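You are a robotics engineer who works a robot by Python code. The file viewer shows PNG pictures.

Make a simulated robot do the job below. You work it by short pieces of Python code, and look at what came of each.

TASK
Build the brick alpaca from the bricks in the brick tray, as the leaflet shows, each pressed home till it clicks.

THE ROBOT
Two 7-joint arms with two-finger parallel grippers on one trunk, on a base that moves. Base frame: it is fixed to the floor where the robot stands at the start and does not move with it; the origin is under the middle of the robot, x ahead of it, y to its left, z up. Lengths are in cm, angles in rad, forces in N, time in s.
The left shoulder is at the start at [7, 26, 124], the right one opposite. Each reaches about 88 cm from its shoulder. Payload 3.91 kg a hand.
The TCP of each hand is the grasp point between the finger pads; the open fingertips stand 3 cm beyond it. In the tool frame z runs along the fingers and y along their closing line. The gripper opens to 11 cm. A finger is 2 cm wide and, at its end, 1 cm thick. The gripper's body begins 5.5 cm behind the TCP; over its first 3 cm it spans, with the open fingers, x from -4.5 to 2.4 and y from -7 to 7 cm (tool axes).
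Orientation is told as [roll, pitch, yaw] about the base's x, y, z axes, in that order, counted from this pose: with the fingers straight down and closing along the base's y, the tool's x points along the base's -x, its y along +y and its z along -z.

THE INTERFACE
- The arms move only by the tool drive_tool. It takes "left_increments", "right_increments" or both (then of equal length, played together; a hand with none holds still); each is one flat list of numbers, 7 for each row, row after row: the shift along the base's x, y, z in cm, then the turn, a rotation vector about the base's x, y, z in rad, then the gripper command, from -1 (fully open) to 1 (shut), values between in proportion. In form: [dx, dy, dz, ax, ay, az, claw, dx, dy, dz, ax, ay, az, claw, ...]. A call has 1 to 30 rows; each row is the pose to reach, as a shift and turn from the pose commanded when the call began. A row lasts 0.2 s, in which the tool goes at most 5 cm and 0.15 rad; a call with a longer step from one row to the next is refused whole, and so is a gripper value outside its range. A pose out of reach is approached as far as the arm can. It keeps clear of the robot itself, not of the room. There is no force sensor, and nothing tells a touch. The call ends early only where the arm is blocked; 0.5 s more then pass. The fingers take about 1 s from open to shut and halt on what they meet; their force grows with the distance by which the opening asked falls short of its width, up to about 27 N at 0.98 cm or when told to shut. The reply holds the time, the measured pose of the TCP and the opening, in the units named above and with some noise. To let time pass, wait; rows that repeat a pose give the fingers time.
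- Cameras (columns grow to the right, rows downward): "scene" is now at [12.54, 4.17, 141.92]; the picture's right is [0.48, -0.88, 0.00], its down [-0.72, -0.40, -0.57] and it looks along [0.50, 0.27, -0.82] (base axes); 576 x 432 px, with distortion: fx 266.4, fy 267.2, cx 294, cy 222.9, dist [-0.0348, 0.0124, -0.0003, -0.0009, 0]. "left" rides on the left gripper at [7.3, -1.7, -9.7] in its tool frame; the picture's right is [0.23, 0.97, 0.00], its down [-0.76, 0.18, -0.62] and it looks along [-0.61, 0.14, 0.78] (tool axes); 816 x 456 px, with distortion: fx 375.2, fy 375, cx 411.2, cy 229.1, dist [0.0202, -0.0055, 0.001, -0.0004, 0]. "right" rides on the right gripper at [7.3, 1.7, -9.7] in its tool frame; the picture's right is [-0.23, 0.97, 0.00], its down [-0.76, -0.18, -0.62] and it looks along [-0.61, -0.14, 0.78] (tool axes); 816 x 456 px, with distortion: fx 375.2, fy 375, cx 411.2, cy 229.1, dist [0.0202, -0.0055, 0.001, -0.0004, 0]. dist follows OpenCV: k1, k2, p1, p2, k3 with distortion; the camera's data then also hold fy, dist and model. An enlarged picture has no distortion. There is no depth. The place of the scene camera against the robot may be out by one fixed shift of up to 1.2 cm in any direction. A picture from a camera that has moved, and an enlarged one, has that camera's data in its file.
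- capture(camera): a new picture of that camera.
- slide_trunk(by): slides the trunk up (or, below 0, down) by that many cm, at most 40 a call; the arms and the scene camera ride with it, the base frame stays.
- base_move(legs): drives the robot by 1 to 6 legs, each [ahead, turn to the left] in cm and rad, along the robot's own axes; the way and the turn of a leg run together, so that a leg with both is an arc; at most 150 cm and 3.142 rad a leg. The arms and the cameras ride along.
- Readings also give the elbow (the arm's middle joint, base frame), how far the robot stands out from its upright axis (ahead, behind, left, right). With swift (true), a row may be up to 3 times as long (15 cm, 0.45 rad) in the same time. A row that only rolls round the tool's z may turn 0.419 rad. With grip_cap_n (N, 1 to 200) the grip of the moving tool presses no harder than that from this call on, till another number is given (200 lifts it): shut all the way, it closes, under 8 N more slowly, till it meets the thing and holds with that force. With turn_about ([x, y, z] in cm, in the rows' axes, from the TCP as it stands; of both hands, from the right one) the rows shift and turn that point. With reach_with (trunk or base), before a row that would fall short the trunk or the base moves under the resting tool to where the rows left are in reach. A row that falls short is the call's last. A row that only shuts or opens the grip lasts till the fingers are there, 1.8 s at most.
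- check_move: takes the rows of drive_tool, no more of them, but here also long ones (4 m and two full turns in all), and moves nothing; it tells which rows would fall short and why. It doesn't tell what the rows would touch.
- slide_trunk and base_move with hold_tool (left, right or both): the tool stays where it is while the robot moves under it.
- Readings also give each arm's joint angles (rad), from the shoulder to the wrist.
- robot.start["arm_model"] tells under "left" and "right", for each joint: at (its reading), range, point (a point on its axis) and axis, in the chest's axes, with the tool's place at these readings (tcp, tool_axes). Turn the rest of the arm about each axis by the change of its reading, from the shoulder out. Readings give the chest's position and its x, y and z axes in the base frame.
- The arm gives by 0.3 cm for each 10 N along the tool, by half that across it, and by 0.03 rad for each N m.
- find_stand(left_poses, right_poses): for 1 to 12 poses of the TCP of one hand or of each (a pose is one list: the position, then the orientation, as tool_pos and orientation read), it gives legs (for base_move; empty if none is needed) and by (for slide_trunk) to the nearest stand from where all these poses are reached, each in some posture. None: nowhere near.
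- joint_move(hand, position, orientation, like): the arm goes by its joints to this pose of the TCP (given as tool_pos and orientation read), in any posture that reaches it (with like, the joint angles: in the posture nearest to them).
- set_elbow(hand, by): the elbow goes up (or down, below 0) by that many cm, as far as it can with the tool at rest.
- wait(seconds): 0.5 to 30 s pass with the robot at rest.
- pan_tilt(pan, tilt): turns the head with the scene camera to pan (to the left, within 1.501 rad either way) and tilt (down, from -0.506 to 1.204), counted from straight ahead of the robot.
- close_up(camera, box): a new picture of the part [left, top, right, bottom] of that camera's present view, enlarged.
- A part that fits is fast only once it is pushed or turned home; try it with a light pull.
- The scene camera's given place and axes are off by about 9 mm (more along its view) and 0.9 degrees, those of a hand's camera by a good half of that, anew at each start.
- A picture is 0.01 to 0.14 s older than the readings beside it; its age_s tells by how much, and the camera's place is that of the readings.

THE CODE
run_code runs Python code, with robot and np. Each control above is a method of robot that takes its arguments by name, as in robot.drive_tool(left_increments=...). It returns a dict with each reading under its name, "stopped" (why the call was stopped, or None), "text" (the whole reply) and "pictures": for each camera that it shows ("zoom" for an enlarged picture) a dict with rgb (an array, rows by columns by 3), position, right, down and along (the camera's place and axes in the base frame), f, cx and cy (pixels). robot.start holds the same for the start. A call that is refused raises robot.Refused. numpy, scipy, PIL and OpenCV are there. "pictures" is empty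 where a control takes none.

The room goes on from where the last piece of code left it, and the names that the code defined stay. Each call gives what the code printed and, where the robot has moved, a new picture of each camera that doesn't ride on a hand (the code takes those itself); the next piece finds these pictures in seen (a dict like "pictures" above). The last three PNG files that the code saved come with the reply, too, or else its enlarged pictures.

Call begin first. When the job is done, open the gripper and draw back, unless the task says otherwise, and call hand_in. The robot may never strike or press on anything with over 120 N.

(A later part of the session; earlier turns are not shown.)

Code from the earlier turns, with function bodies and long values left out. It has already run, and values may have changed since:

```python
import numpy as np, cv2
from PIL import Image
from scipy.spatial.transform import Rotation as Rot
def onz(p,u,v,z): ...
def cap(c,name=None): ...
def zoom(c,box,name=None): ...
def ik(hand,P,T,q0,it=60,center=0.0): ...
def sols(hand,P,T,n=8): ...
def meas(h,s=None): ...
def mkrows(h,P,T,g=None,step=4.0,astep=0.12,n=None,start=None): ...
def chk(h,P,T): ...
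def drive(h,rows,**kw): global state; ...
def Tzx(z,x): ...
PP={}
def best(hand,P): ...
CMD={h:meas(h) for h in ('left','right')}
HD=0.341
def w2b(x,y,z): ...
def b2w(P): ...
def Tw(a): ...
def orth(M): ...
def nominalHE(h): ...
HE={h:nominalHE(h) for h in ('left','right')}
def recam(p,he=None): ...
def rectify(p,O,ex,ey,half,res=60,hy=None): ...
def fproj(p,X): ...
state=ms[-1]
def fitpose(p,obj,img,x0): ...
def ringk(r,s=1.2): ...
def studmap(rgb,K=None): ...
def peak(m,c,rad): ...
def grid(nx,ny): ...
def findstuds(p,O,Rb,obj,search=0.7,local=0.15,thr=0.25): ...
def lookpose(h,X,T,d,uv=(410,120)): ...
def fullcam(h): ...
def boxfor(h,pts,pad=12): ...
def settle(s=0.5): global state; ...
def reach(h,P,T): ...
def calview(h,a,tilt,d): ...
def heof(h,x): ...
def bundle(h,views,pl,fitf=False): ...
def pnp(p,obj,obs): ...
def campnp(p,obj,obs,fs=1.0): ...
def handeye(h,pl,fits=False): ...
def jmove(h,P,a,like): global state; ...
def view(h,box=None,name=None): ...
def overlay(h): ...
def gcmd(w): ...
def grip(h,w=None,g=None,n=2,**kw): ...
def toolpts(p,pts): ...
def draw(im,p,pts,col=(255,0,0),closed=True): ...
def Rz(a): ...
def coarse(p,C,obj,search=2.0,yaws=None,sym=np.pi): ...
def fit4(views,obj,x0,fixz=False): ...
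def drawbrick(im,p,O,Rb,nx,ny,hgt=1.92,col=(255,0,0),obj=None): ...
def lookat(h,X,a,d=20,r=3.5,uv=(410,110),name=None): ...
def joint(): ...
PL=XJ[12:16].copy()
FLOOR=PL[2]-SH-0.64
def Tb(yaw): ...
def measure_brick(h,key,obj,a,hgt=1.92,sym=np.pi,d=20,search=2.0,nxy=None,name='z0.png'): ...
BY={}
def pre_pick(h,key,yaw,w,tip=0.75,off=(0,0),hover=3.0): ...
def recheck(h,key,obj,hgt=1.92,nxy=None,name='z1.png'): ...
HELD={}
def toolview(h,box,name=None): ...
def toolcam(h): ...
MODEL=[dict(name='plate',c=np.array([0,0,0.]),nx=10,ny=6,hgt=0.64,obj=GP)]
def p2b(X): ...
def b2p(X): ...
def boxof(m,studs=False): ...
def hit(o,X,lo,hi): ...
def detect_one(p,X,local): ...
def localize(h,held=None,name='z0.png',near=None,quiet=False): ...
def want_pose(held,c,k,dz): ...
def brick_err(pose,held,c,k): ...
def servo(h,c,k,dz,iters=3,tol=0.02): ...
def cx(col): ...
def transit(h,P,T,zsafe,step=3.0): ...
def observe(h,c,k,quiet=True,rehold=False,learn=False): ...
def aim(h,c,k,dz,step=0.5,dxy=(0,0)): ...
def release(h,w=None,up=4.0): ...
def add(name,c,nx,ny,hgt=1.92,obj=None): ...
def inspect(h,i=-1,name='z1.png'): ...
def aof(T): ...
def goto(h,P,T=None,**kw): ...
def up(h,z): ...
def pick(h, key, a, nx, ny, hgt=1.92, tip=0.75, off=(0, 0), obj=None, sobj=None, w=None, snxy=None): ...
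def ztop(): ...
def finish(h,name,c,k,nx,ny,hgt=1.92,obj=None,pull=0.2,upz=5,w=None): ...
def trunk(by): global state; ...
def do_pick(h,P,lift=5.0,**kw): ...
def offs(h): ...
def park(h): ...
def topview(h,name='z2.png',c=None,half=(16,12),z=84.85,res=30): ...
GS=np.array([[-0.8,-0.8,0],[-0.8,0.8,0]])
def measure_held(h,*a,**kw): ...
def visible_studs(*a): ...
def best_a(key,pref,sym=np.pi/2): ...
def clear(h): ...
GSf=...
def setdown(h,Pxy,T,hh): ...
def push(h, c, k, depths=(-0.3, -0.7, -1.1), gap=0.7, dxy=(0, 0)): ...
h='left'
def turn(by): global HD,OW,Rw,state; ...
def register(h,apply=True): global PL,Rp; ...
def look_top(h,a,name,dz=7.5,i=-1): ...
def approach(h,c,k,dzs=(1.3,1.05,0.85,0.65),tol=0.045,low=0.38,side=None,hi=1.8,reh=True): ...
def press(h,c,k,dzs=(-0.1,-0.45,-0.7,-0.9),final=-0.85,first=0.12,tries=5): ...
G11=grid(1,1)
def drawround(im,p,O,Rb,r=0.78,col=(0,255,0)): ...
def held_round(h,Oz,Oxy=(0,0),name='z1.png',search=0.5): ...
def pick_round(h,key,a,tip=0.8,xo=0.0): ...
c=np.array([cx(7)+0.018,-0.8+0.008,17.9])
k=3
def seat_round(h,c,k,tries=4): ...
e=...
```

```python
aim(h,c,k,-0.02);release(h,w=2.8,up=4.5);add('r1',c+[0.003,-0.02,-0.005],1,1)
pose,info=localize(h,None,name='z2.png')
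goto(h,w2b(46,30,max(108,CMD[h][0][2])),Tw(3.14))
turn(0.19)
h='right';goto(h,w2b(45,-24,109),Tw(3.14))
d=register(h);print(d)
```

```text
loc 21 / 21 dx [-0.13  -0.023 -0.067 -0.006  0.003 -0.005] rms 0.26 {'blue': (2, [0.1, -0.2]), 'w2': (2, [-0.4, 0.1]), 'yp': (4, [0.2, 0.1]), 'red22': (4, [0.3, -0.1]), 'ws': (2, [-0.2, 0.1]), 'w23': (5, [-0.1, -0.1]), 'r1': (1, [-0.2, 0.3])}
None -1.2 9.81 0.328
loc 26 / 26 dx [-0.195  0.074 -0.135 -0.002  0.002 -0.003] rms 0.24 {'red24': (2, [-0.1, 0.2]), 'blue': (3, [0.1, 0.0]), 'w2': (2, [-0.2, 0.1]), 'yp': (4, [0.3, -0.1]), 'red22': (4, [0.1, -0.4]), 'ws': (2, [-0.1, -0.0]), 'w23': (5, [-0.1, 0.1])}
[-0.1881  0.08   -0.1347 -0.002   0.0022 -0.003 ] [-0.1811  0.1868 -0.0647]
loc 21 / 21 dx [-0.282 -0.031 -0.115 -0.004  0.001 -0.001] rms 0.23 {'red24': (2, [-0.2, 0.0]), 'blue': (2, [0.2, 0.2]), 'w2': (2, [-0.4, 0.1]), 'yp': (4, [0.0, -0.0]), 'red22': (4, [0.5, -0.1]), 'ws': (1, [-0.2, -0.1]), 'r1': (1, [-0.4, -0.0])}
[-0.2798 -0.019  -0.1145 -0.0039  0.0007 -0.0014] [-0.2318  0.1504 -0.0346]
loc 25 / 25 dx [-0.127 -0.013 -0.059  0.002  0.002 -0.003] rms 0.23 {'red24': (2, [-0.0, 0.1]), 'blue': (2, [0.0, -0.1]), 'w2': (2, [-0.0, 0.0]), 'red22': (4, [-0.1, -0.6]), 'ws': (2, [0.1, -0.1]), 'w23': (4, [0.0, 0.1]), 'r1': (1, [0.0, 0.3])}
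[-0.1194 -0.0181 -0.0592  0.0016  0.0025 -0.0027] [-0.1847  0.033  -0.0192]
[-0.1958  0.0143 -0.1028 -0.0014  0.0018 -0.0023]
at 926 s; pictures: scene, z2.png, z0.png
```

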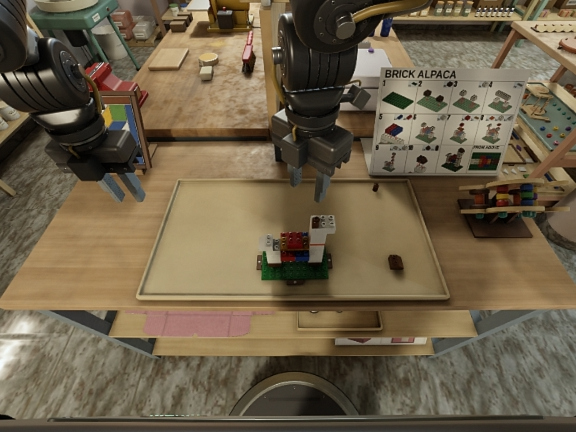

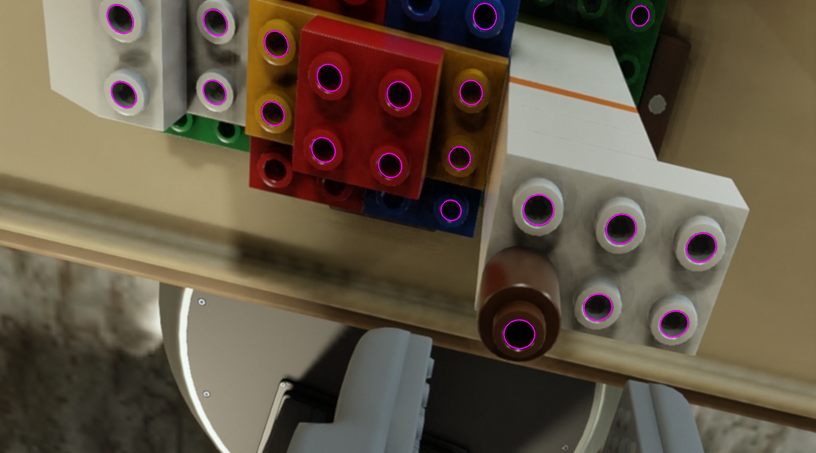

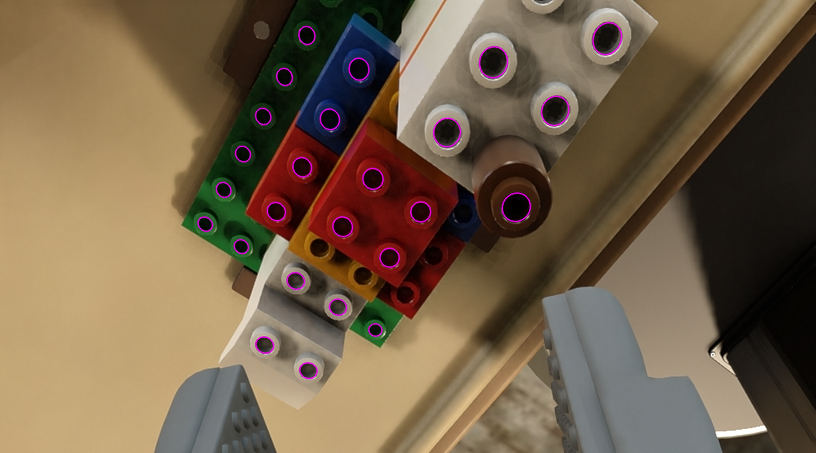

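```python
PL[:2]-=d[:2];PL[3]-=d[5];Rp=Rz(PL[3])
goto(h,w2b(50,-16,max(108,CMD[h][0][2])),Tw(3.9));goto(h,w2b(62,-23,102),Tw(4.71))
C=np.r_[PP['r2'][:2],84.85];print(b2w(C),b2w(lookpose(h,C,Tw(4.71),20,(410,110))))
p=lookat(h,C,4.71,d=20,r=3.5,name='z0.png')
x,s=coarse(p,C,G11,search=2.3,yaws=[0]);p['obs']=findstuds(p,x[:3],np.eye(3),G11,search=0.2);PP['r2']=onz(p,*p['obs'][0][1],84.85);BY['r2']=0;print(b2w(PP['r2']),s)
print(chk(h,np.r_[PP['r2'][:2],FLOOR+3.5],Tw(4.71)));q=cap(h,'r.png')
```

```text
[ 68.2825 -23.6313  84.85  ] [ 68.1514 -23.2053  94.0786]
[ 68.9467 -24.225   84.85  ] 0.60944664
every row is in reach
at 932 s; pictures: scene, z0.png, r.png
```

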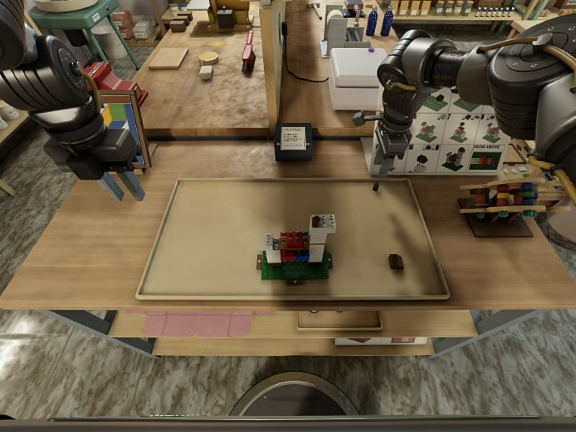

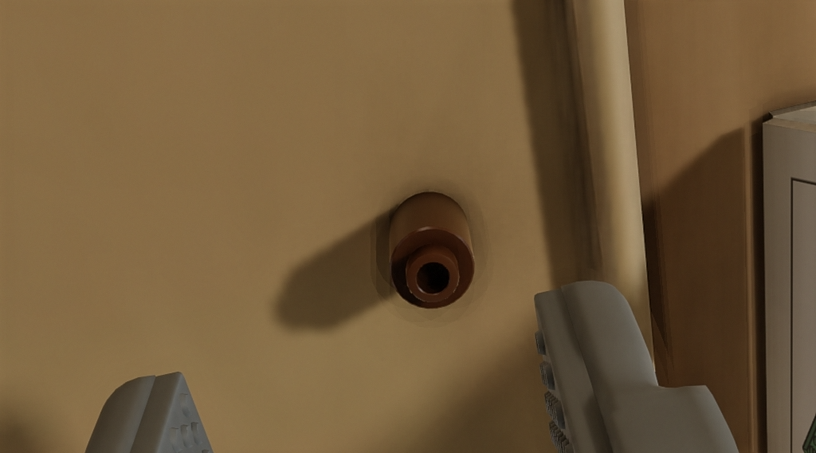

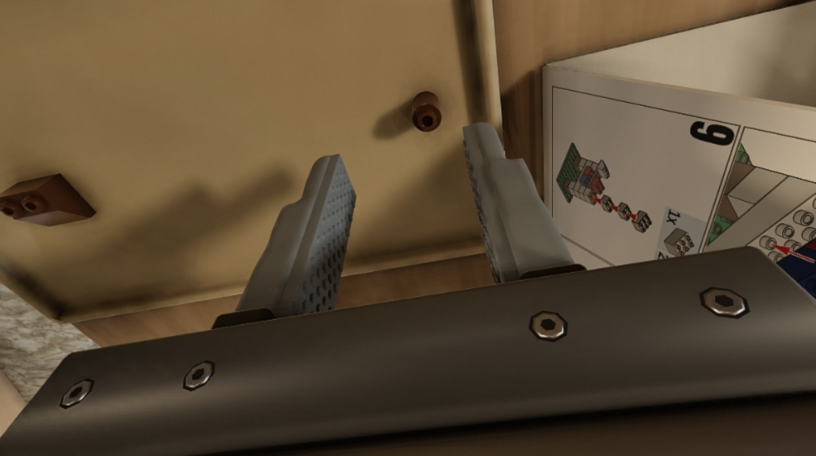

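```python
def pick_round(h,key,a,tip=0.8,xo=0.0,w=2.7):
    P,T=pre_pick(h,key,HD+a,w,tip,(-xo,0))
    hh=held_round(h,3+3+tip-2.37,(xo,0));print('hover',hh['O'])
    if np.abs(hh['O'][:2]-[xo,0]).max()>0.45: return False
    P=P+T@np.r_[hh['O'][:2]-[xo,0.03],0]
    if not goto(h,P+[0,0,0.5],step=1.0): return False
    if not goto(h,P,step=0.5): return False
    settle();Oz=meas(h)[0][2]*0.5+0.5*P[2]-0.06-84.85;hh=held_round(h,Oz,(xo,0));print('down',hh['O'],meas(h)[0]-P)
    if abs(hh['O'][1]-0.03)>0.08: P=P+T@np.r_[0,hh['O'][1]-0.03,0];goto(h,P);settle()
    grip(h,2.1,n=1);grip(h,g=1,n=1);settle();print(state[h+'_width'])
    goto(h,P+[0,0,4],step=1.2);settle();HELD[h]=held_round(h,Oz,hh['O'][:2]);print('held',HELD[h]['O']);return True
c=np.array([cx(7)+0.02,0.8+0.008,17.9]);k=3
if pick_round(h,'r2',4.71,xo=-0.1):
    goto(h,w2b(63,-23,97),step=2.5)
    print(approach(h,c,k,reh=False,low=0.55,tol=0.045,side=(0,1)))
    HELD[h]=held_round(h,HELD[h]['O'][2],HELD[h]['O'][:2],name='z2.png');print(HELD[h]['O'])
```

```text
hover [-0.3734  0.1326  4.43  ]
down [-0.0097  0.0397  1.39  ] [-0.1478  0.0938  0.0399]
1.44
held [-0.0591  0.0445  1.39  ]
loc 26 / 26 dx [-0.015  0.036 -0.009 -0.002  0.005 -0.002] rms 0.22 {'red24': (2, [-0.1, 0.2]), 'blue': (2, [0.0, 0.0]), 'w2': (2, [-0.1, 0.1]), 'yp': (1, [0.4, -0.2]), 'red22': (4, [0.1, -0.5]), 'ws': (2, [0.1, -0.0]), 'w23': (1, [-0.5, 0.6])}
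  err [-0.075  0.261  2.64 ] [ 0.001  0.003 -0.002] give [0. 0. 0.] slip [0. 0. 0.] n 26 w 1.44
  err [0.02  0.279 1.341] [-0.001 -0.002  0.002] give [0.009 0.015 0.02 ] slip [0. 0. 0.] n 24 w 1.44
  err [-0.028  0.095  1.071] [-0.    -0.002  0.002] give [-0.015 -0.022  0.01 ] slip [0. 0. 0.] n 25 w 1.44
  err [-0.056  0.106  0.851] [-0.    -0.002  0.002] give [-0.039  0.004  0.   ] slip [0. 0. 0.] n 25 w 1.44
  err [0.014 0.045 0.626] [-0.001 -0.002  0.002] give [ 0.008 -0.025 -0.018] slip [0. 0. 0.] n 25 w 1.44
low  err [-0.006 -0.034  0.616] [-0.001 -0.002  0.002] give [-0.009 -0.033  0.066] slip [0. 0. 0.] n 25 w 1.44
True
[-0.0454  0.0418  1.39  ]
at 955 s; pictures: scene, z1.png, z0.png, z2.png
```

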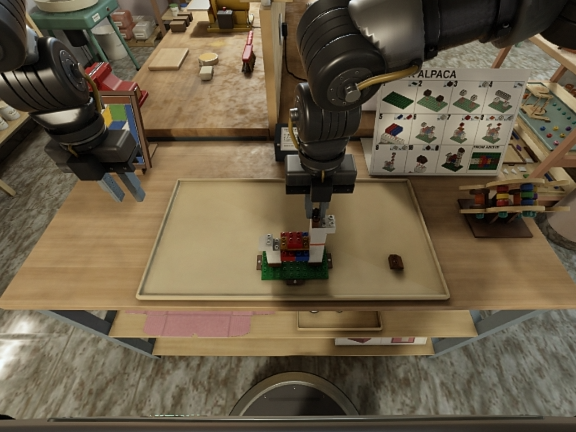

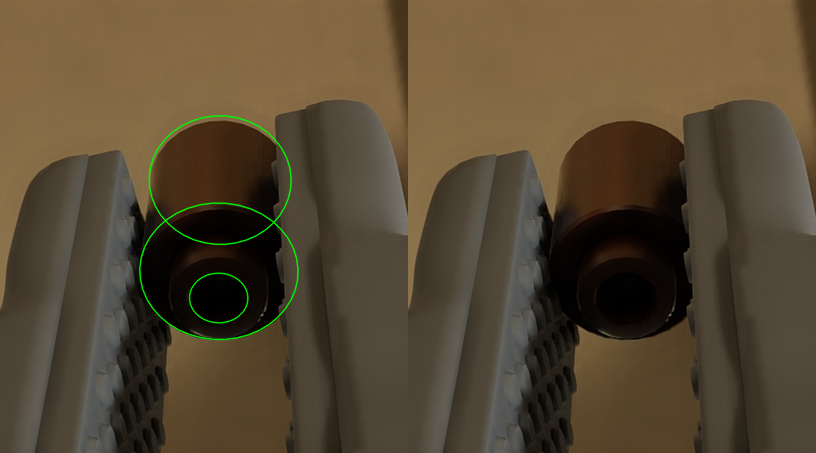

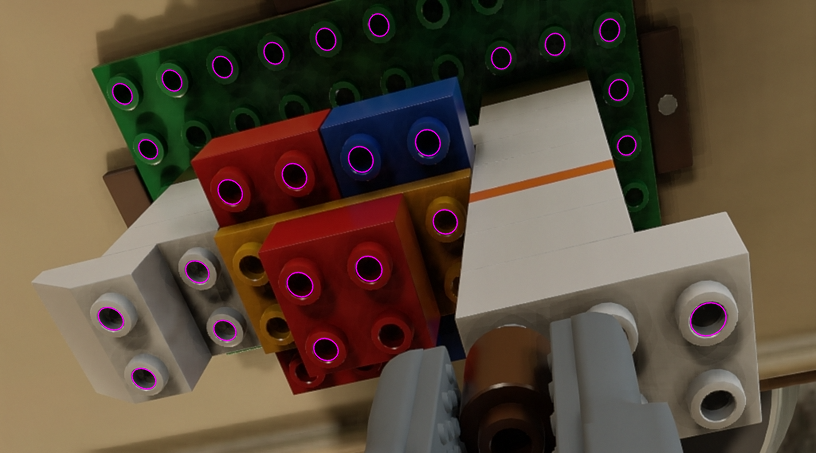

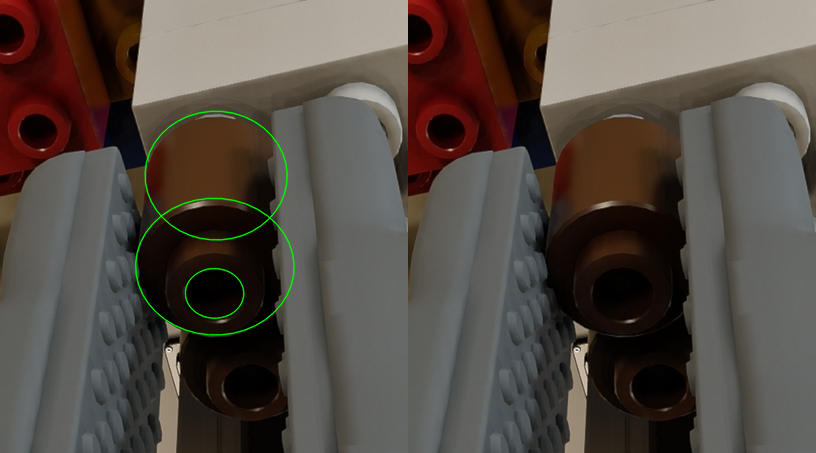

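```python
for dz in (0.4,0.25,0.1):
    aim(h,c,k,dz,step=0.3);print(dz,end='');e,er,g,_=observe(h,c,k)
hh=held_round(h,HELD[h]['O'][2],HELD[h]['O'][:2],name='z2.png');print(hh['O'])
```

```text
0.4  err [-0.016  0.021  0.388] [-0.001 -0.002  0.003] give [-0.018  0.022 -0.012] slip [0. 0. 0.] n 25 w 1.44
0.25  err [-0.009  0.017  0.325] [-0.    -0.     0.003] give [-0.009  0.017  0.075] slip [0. 0. 0.] n 24 w 1.44
0.1  err [-0.014  0.019  0.224] [-0.    -0.002  0.003] give [-0.017  0.019  0.124] slip [0. 0. 0.] n 25 w 1.44
[-0.0483  0.0453  1.39  ]
at 958 s; pictures: scene, z0.png, z2.png
```

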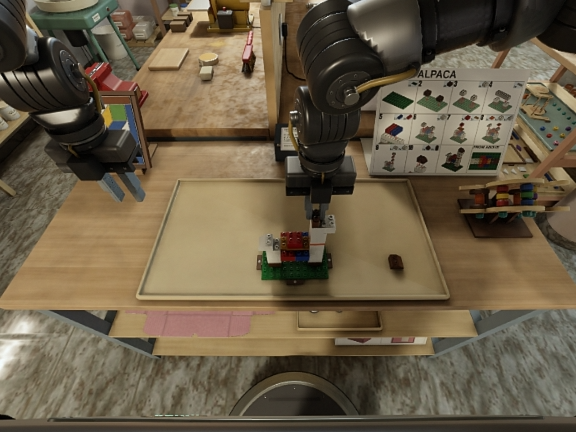

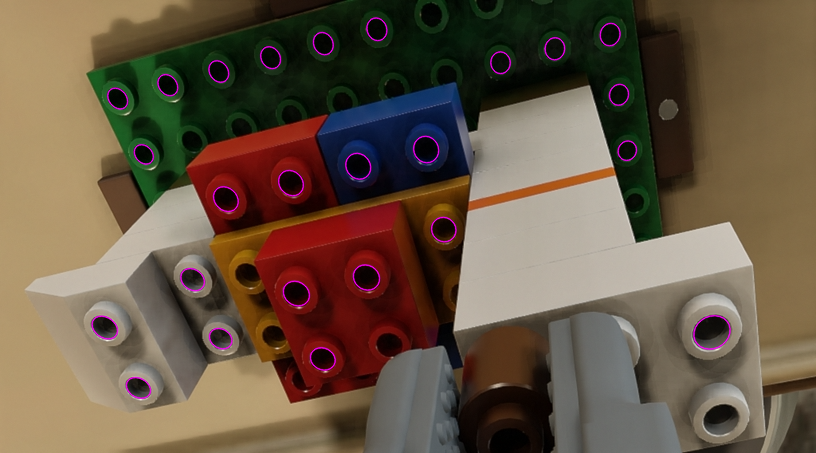

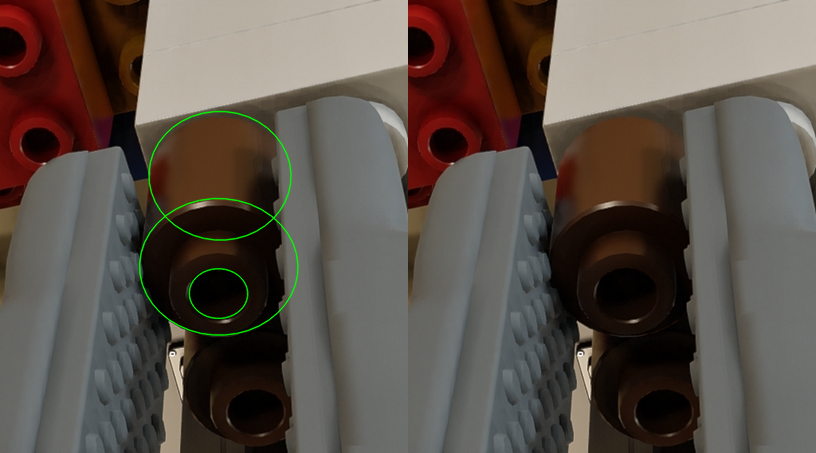

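```python
for dz in (-0.15,-0.45):
    aim(h,c,k,dz,step=0.3);print(dz,end='');e,er,g,_=observe(h,c,k)
if e[2]<0.08:
    z0=e[2];aim(h,c,k,z0+0.11,step=0.3);print('pull',end='');e,er,g,_=observe(h,c,k)
    if e[2]<z0+0.04:
        aim(h,c,k,z0-0.02);release(h,w=2.8,up=4.5);add('r2',c+[-0.01,0.0,0],1,1)
        pose,info=localize(h,None,name='z2.png')
        goto(h,w2b(46,-26,CMD[h][0][2]),Tw(3.14))
        C=np.r_[PP['bs'][:2],84.85];p=lookat(h,C,3.14,d=20,r=4)
        x,s=coarse(p,C,GS,search=1.5,yaws=BY['bs']+np.arange(-.4,.4,.02));p['obs']=findstuds(p,x[:3],Rz(x[3]),GS,search=0.2)
        x,e=fit4([p],GS,x,True);x[2]=84.85;print(s,b2w(x[:3]),x[3]-HD,e);PP['bs']=x[:3].copy();BY['bs']=x[3]
        im=p['rgb'].copy();drawbrick(im,p,x[:3],Rz(x[3]),2,2,col=(0,255,0),obj=GS);Image.fromarray(im).save('z1.png')
```

```text
-0.15  err [-0.017  0.019  0.019] [ 0.    -0.002  0.003] give [-0.019  0.018  0.169] slip [0. 0. 0.] n 25 w 1.44
-0.45  err [-0.019  0.019  0.017] [ 0.001 -0.002  0.003] give [-0.022  0.017  0.467] slip [0. 0. 0.] n 25 w 1.44
pull  err [-0.009  0.014  0.022] [-0.001  0.001  0.001] give [-0.008  0.016 -0.105] slip [0. 0. 0.] n 25 w 1.44
loc 26 / 26 dx [ 0.107 -0.176 -0.111 -0.003  0.004  0.   ] rms 0.2 {'red24': (2, [-0.2, 0.2]), 'blue': (2, [0.1, 0.1]), 'w2': (2, [-0.2, 0.1]), 'yp': (1, [0.4, -0.2]), 'red22': (4, [0.1, -0.4]), 'ws': (2, [0.0, 0.0]), 'w23': (3, [-0.1, 0.0]), 'r1': (1, [-0.2, -0.1]), 'r2': (1, [0.2, 0.2])}
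0.56661433 [ 44.0162 -24.9236  84.85  ] -1.5757653805672143 0.07699358157098828
at 970 s; pictures: scene, z0.png, z2.png, z1.png
```

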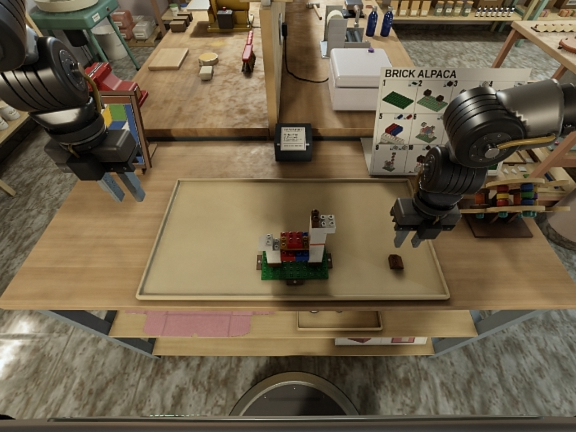

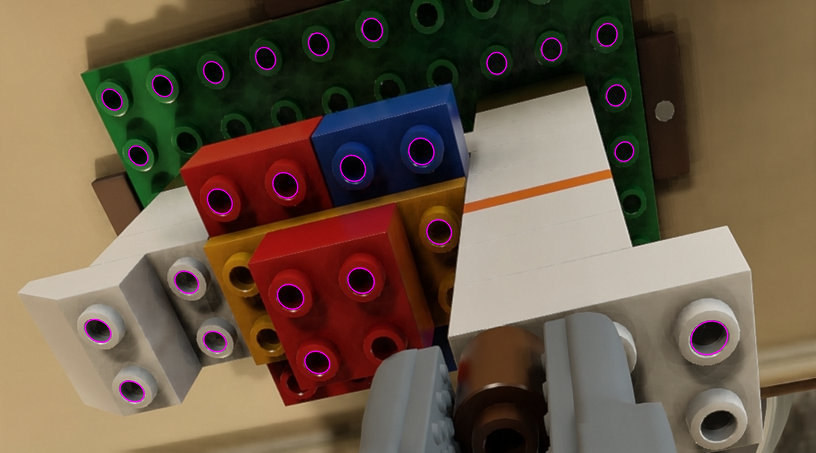

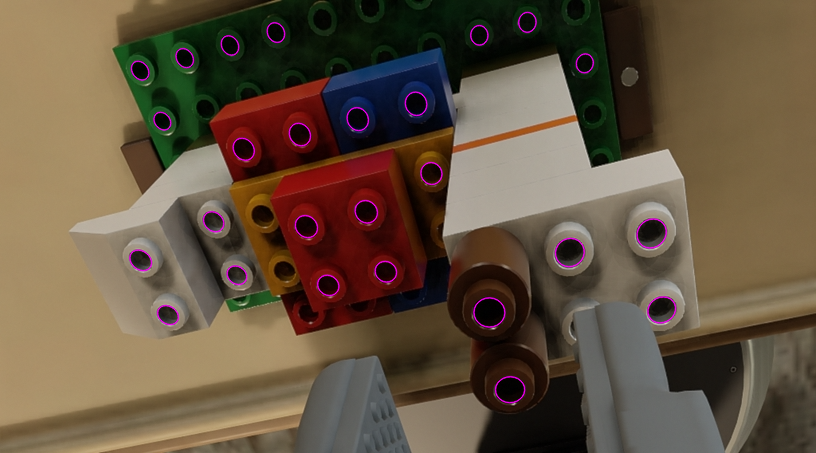

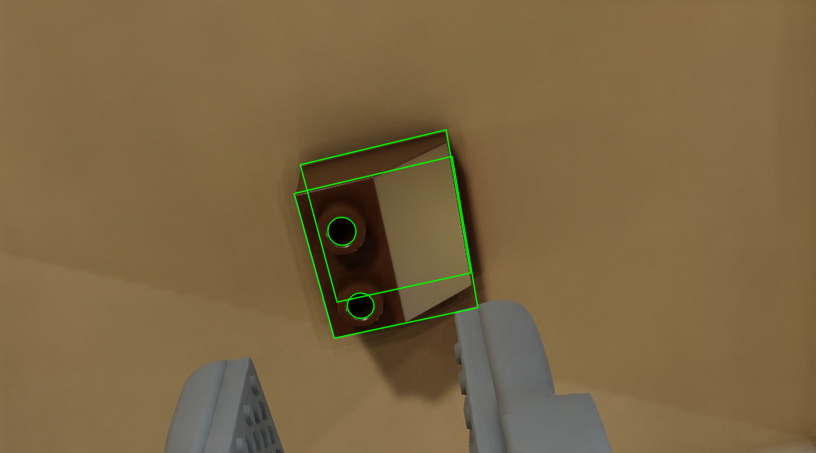

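```python
c=np.array([cx(8.5)+0.02,0.012,17.9]);k=2+0.004/(np.pi/2)
if pick(h,'bs',BY['bs']-HD+np.pi,2,2,tip=0.5,off=(-0.3,0),obj=GSf,sobj=GS,snxy=(2,2),w=4.6):
    print(approach(h,c,k,side=(1,0),low=0.5));print(state['right_joint angles'])
zoom('scene',[270,170,380,280],'z2.png')
```

```text
recheck 2 [0.0484 0.07   0.     0.0012] 0.27
width 3.05 [-0.1278  0.0756  0.0999]
held 2 O [0.3015 0.0216 1.2406] rot [0.0003 0.0003 0.0061] free tilt [-0.0077  0.1608] res 0.03 w 3.05
re-held [ 0.028  0.007 -0.033] [-0.0006 -0.0003 -0.0005]
loc 15 / 15 dx [ 0.045 -0.088 -0.137 -0.002  0.001 -0.   ] rms 0.13 {'ws': (1, [-0.1, -0.3])}
  err [ 0.277 -0.137  2.718] [-0.002 -0.001  0.004] give [0. 0. 0.] slip [0. 0. 0.] n 15 w 3.05
  err [0.226 0.063 1.281] [ 0.005 -0.003 -0.005] give [-0.014  0.029 -0.01 ] slip [0. 0. 0.] n 15 w 3.05
  err [ 0.216 -0.015  1.081] [-0.003 -0.003  0.004] give [ 0.036 -0.006  0.015] slip [0. 0. 0.] n 15 w 3.05
  err [0.109 0.012 0.863] [-0.003 -0.002  0.004] give [0.004 0.01  0.008] slip [0. 0. 0.] n 15 w 3.05
  err [0.078 0.045 0.698] [-0.003 -0.003  0.003] give [-0.004  0.036  0.035] slip [0. 0. 0.] n 14 w 3.05
low  err [-0.022  0.051  0.479] [-0.003  0.006 -0.005] give [-0.015  0.056 -0.019] slip [0. 0. 0.] n 15 w 3.05
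  err [ 0.057 -0.011  0.67 ] [-0.003  0.005 -0.005] give [-0.006 -0.005 -0.023] slip [0. 0. 0.] n 15 w 3.05
low  err [0.139 0.004 0.474] [-0.003  0.011 -0.005] give [ 0.152  0.009 -0.023] slip [0. 0. 0.] n 17 w 3.05
  err [0.043 0.039 0.785] [-0.003  0.005 -0.005] give [-0.017  0.036  0.014] slip [0. 0. 0.] n 14 w 3.05
low  err [0.017 0.013 0.462] [-0.     0.002  0.   ] give [ 0.02   0.013 -0.037] slip [0. 0. 0.] n 15 w 3.05
True
[1.979, 0.147, -1.92, 1.957, -1.154, 0.269, 1.778]
at 995 s; pictures: scene, z1.png, z0.png, z2.png
```

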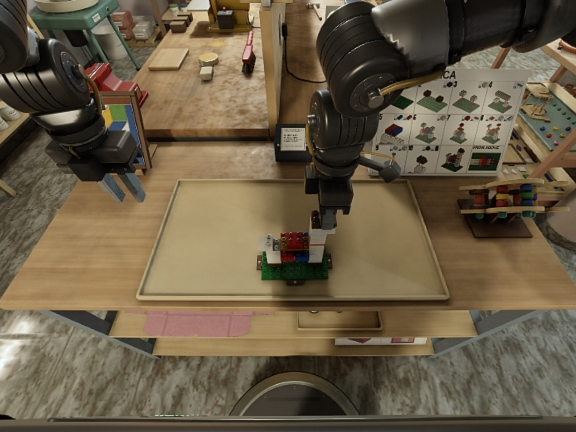

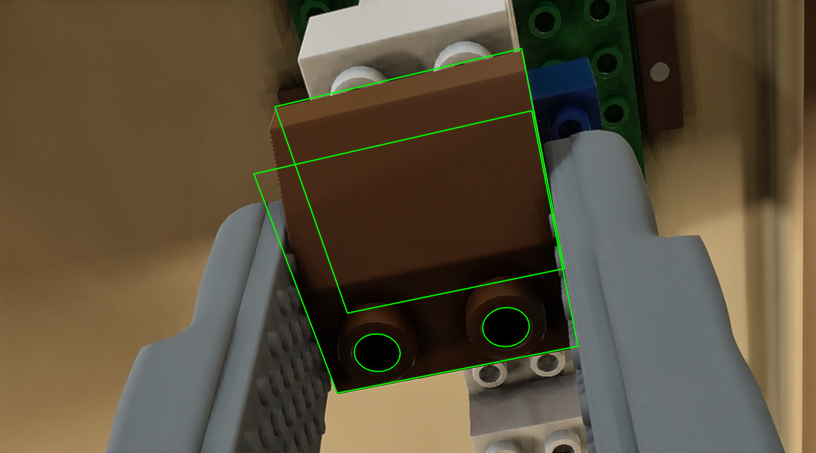

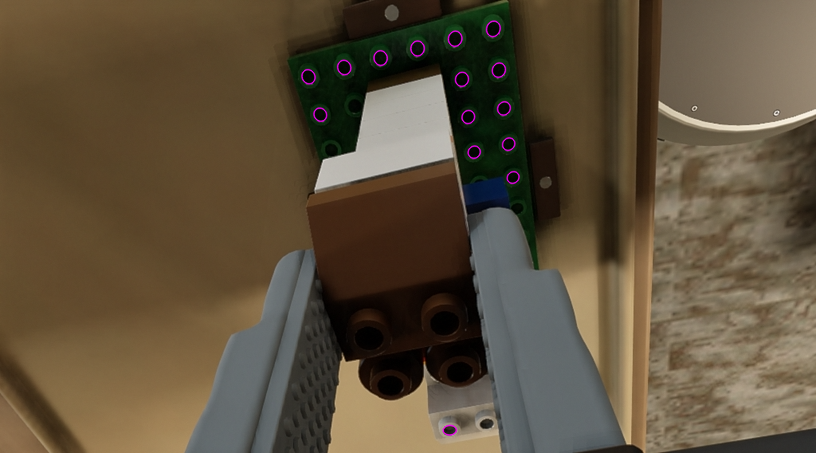

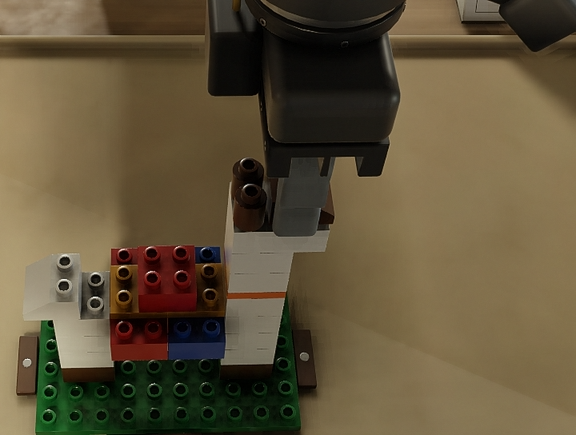

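```python
for m in MODEL:
    if m['name'] in ('r1','r2'): m['obj']=np.zeros((0,3))
ok=press(h,c,k,dzs=(-0.1,-0.4,-0.6),final=-0.75,tries=3);print(ok)
```

```text
touch  err [-0.005 -0.003  0.376] [ 0.002  0.003 -0.001] give [-0.001 -0.004  0.257] slip [0. 0. 0.] n 15 w 3.05
  err [-0.019 -0.039  0.773] [-0.     0.002 -0.   ] give [-0.014 -0.033  0.02 ] slip [0. 0. 0.] n 15 w 3.05
  err [-0.036 -0.03   0.611] [-0.     0.002 -0.   ] give [-0.03  -0.026  0.054] slip [0. 0. 0.] n 15 w 3.05
touch  err [-0.071 -0.019  0.267] [0.001 0.002 0.003] give [-0.069 -0.021  0.148] slip [0. 0. 0.] n 15 w 3.05
-0.1  err [-0.071 -0.014  0.239] [0.001 0.    0.004] give [-0.079 -0.015  0.329] slip [ 0.008  0.001 -0.01 ] n 15 w 3.05
-0.4  err [-0.035 -0.019 -0.055] [0.002 0.003 0.003] give [-0.041 -0.02   0.336] slip [ 0.009  0.002 -0.01 ] n 15 w 3.05
-0.75  err [-0.037 -0.031 -0.043] [0.003 0.002 0.003] give [-0.043 -0.035  0.698] slip [ 0.008  0.001 -0.01 ] n 15 w 3.05
True
at 1003 s; pictures: scene, z1.png, z0.png
```

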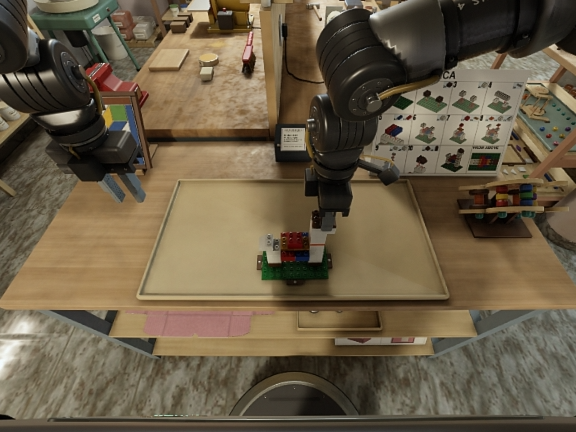

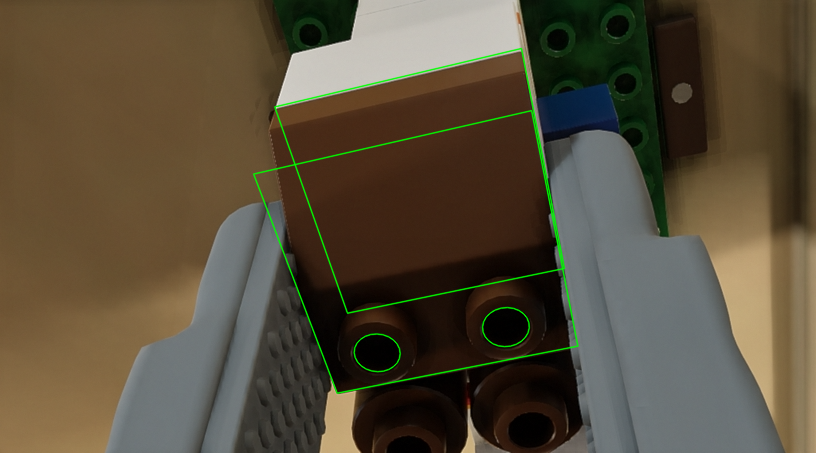

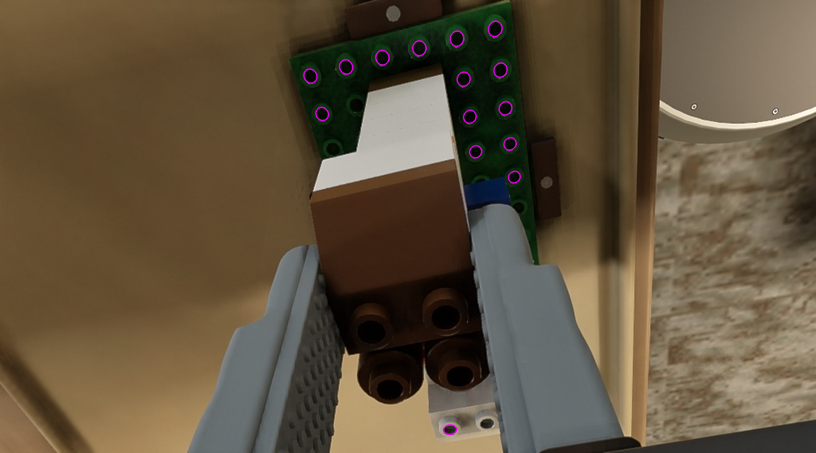

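```python
print(finish(h,'bs',c,k,2,2,obj=GS,pull=0.12,upz=5.5))
goto(h,w2b(47,-27,108),Tw(3.14),g=-1)
grip('left',g=-1)
state=robot.pan_tilt(pan=0.0,tilt=0.9)
zoom('scene',[235,205,355,305],'z2.png')
```

```text
pull  err [-0.095 -0.008 -0.033] [0.001 0.    0.002] give [-0.088 -0.01  -0.147] slip [-0.007  0.     0.006] n 15 w 3.05
loc 18 / 18 dx [ 0.045 -0.061 -0.074 -0.001 -0.     0.002] rms 0.15 {'w2': (2, [0.1, -0.0]), 'ws': (2, [0.1, -0.1]), 'blue': (1, [-0.4, -0.0])}
inspect bs 2 free [-0.001  0.012 -0.024] 0.0061 res 0.0 fixz [0.01  0.009]
True
at 1014 s; pictures: scene, z0.png, z1.png, z2.png
```

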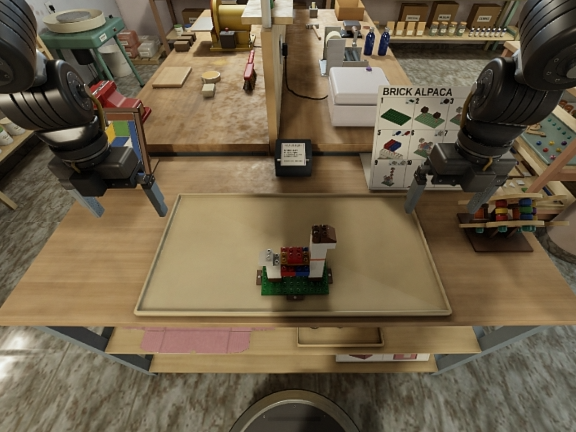

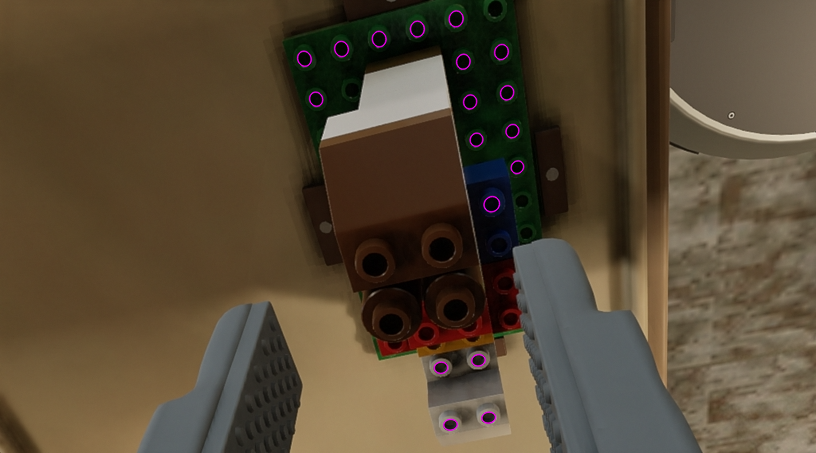

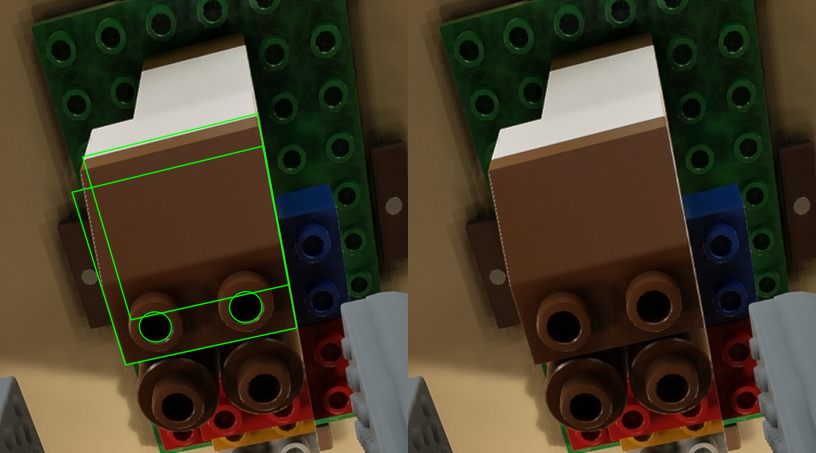

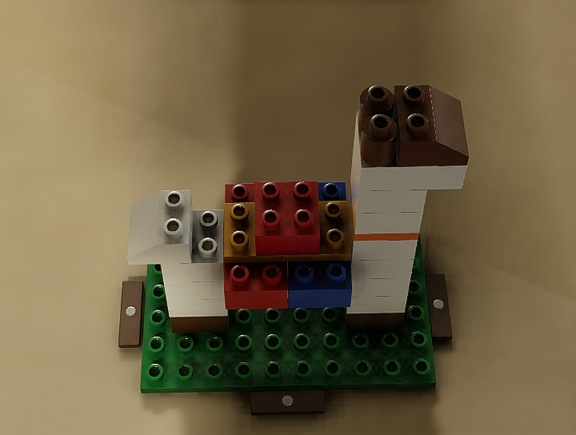

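```python
T=Tw(2.75)@Rot.from_rotvec([0,-0.6,0]).as_matrix()
P=lookpose(h,p2b([1,0,9]),T,33,(410,130));print(b2w(P),b2p(P+T@[0,0,3]),b2w(P+T@HE[h][0]),T[:,2])
goto(h,w2b(58,-20,108),Tw(2.9))
print(chk(h,P,T))
if reach(h,P,T):
    goto(h,P,T,step=2.5);settle()
    pts=[p2b([x,y,z]) for x in (-8,8) for y in (-3,3) for z in (-1,18.5)]
    p=view(h,boxfor(h,pts,4),'z1.png')
    p2=view(h,boxfor(h,[p2b([x,y,z]) for x in (2,9) for y in (-2,2) for z in (12,18.5)],4),'z2.png')
```

```text
[ 59.9825  -8.6329 106.05  ] [ 8.3154 13.5332 20.0039] [ 69.2737 -14.3294 110.1193] [-0.5635  0.0359 -0.8253]
right hand would fall short: row 5 (row 5: joint 3 at its end (1 is at the shoulder); short by 2.2 cm and 0.122 rad; another posture of the arm reaches the last pose; with reach_with the robot looks for a place from which the rows are in reach)
at 1015 s; pictures: scene
```

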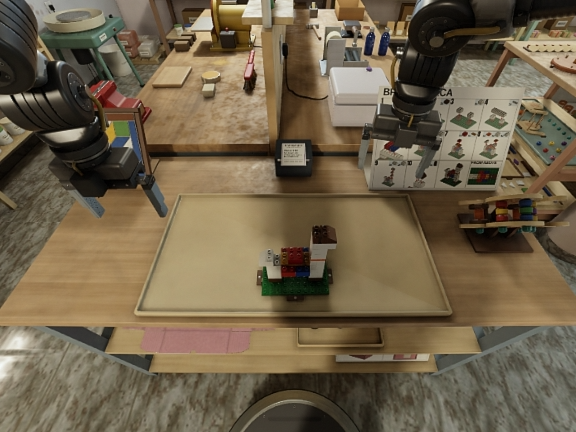

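```python
for a,tl,d_ in ((2.7,-0.45,31),(2.6,-0.35,30),(2.6,-0.2,30)):
    T=Tw(a)@Rot.from_rotvec([0,tl,0]).as_matrix();P=lookpose(h,p2b([1,0,9]),T,d_,(410,140))
    tp=b2p(P+T@[0,0,3]);ok=reach(h,P,T);print(a,tl,tp,ok)
    if ok and (tp[1]>9 or tp[2]>22):
        goto(h,P,T,step=2.5);settle()
        p=view(h,boxfor(h,[p2b([x,y,z]) for x in (-8,8) for y in (-3,3) for z in (-1,18.5)],4),'z1.png')
        p2=view(h,boxfor(h,[p2b([x,y,z]) for x in (2,9) for y in (-2,2) for z in (12,18.5)],4),'z2.png');break
```

```text
2.7 -0.45 [ 7.6915 10.6168 20.2775] True
at 1017 s; pictures: scene, z1.png, z2.png
```

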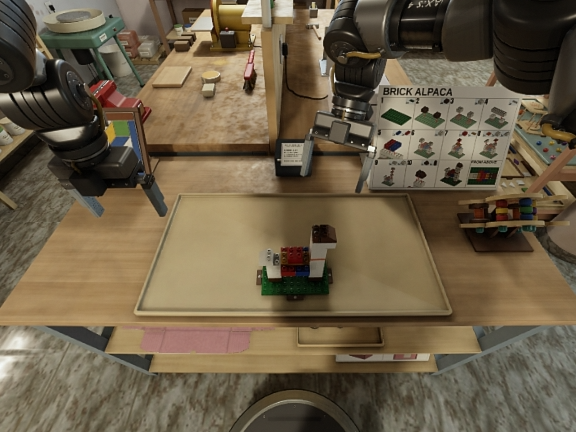

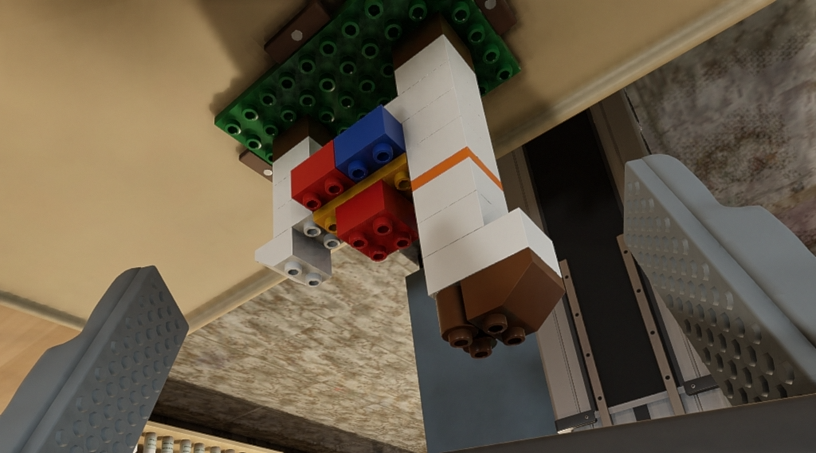

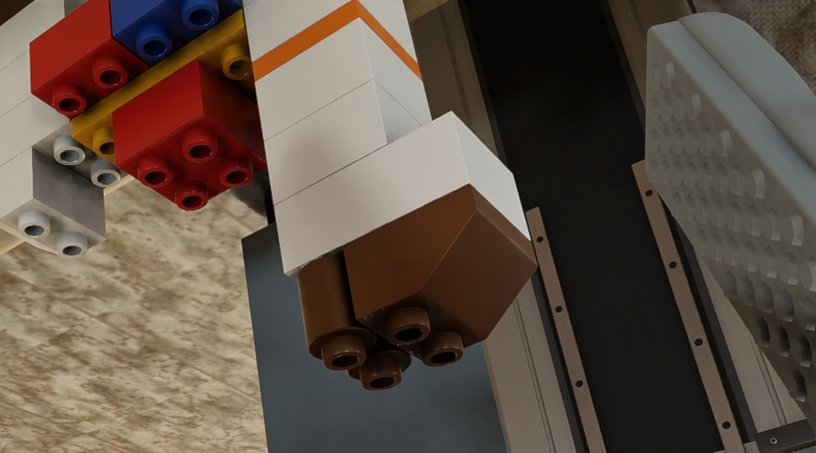

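```python
goto(h,w2b(54,-22,109),Tw(2.9));goto(h,w2b(46,-28,107),Tw(3.14));settle(1.0)
print(state['left_width'],state['right_width']);z=zoom('scene',[235,205,355,305],'z2.png')
```

```text
10.97 11.01
at 1021 s; pictures: scene, z2.png
```

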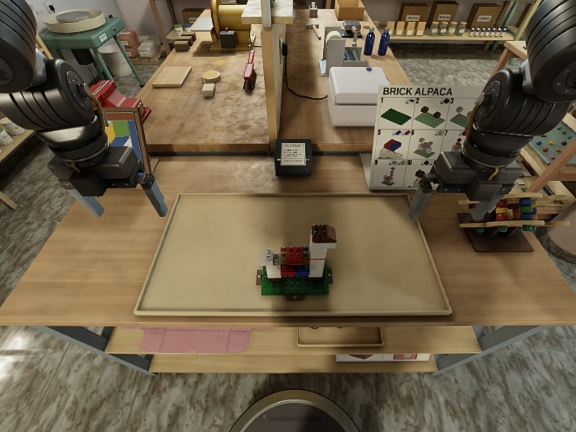

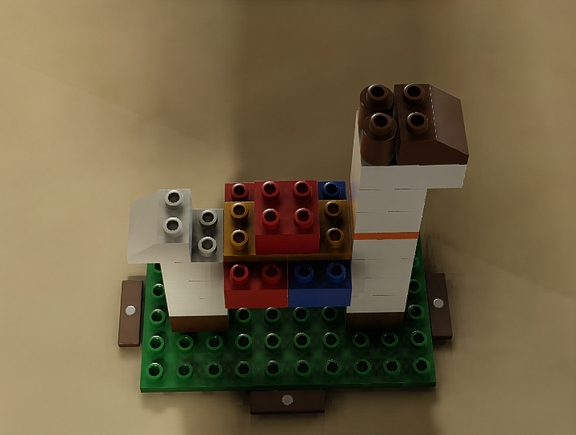

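Request:
hand_in()

```text
Handed in.
```

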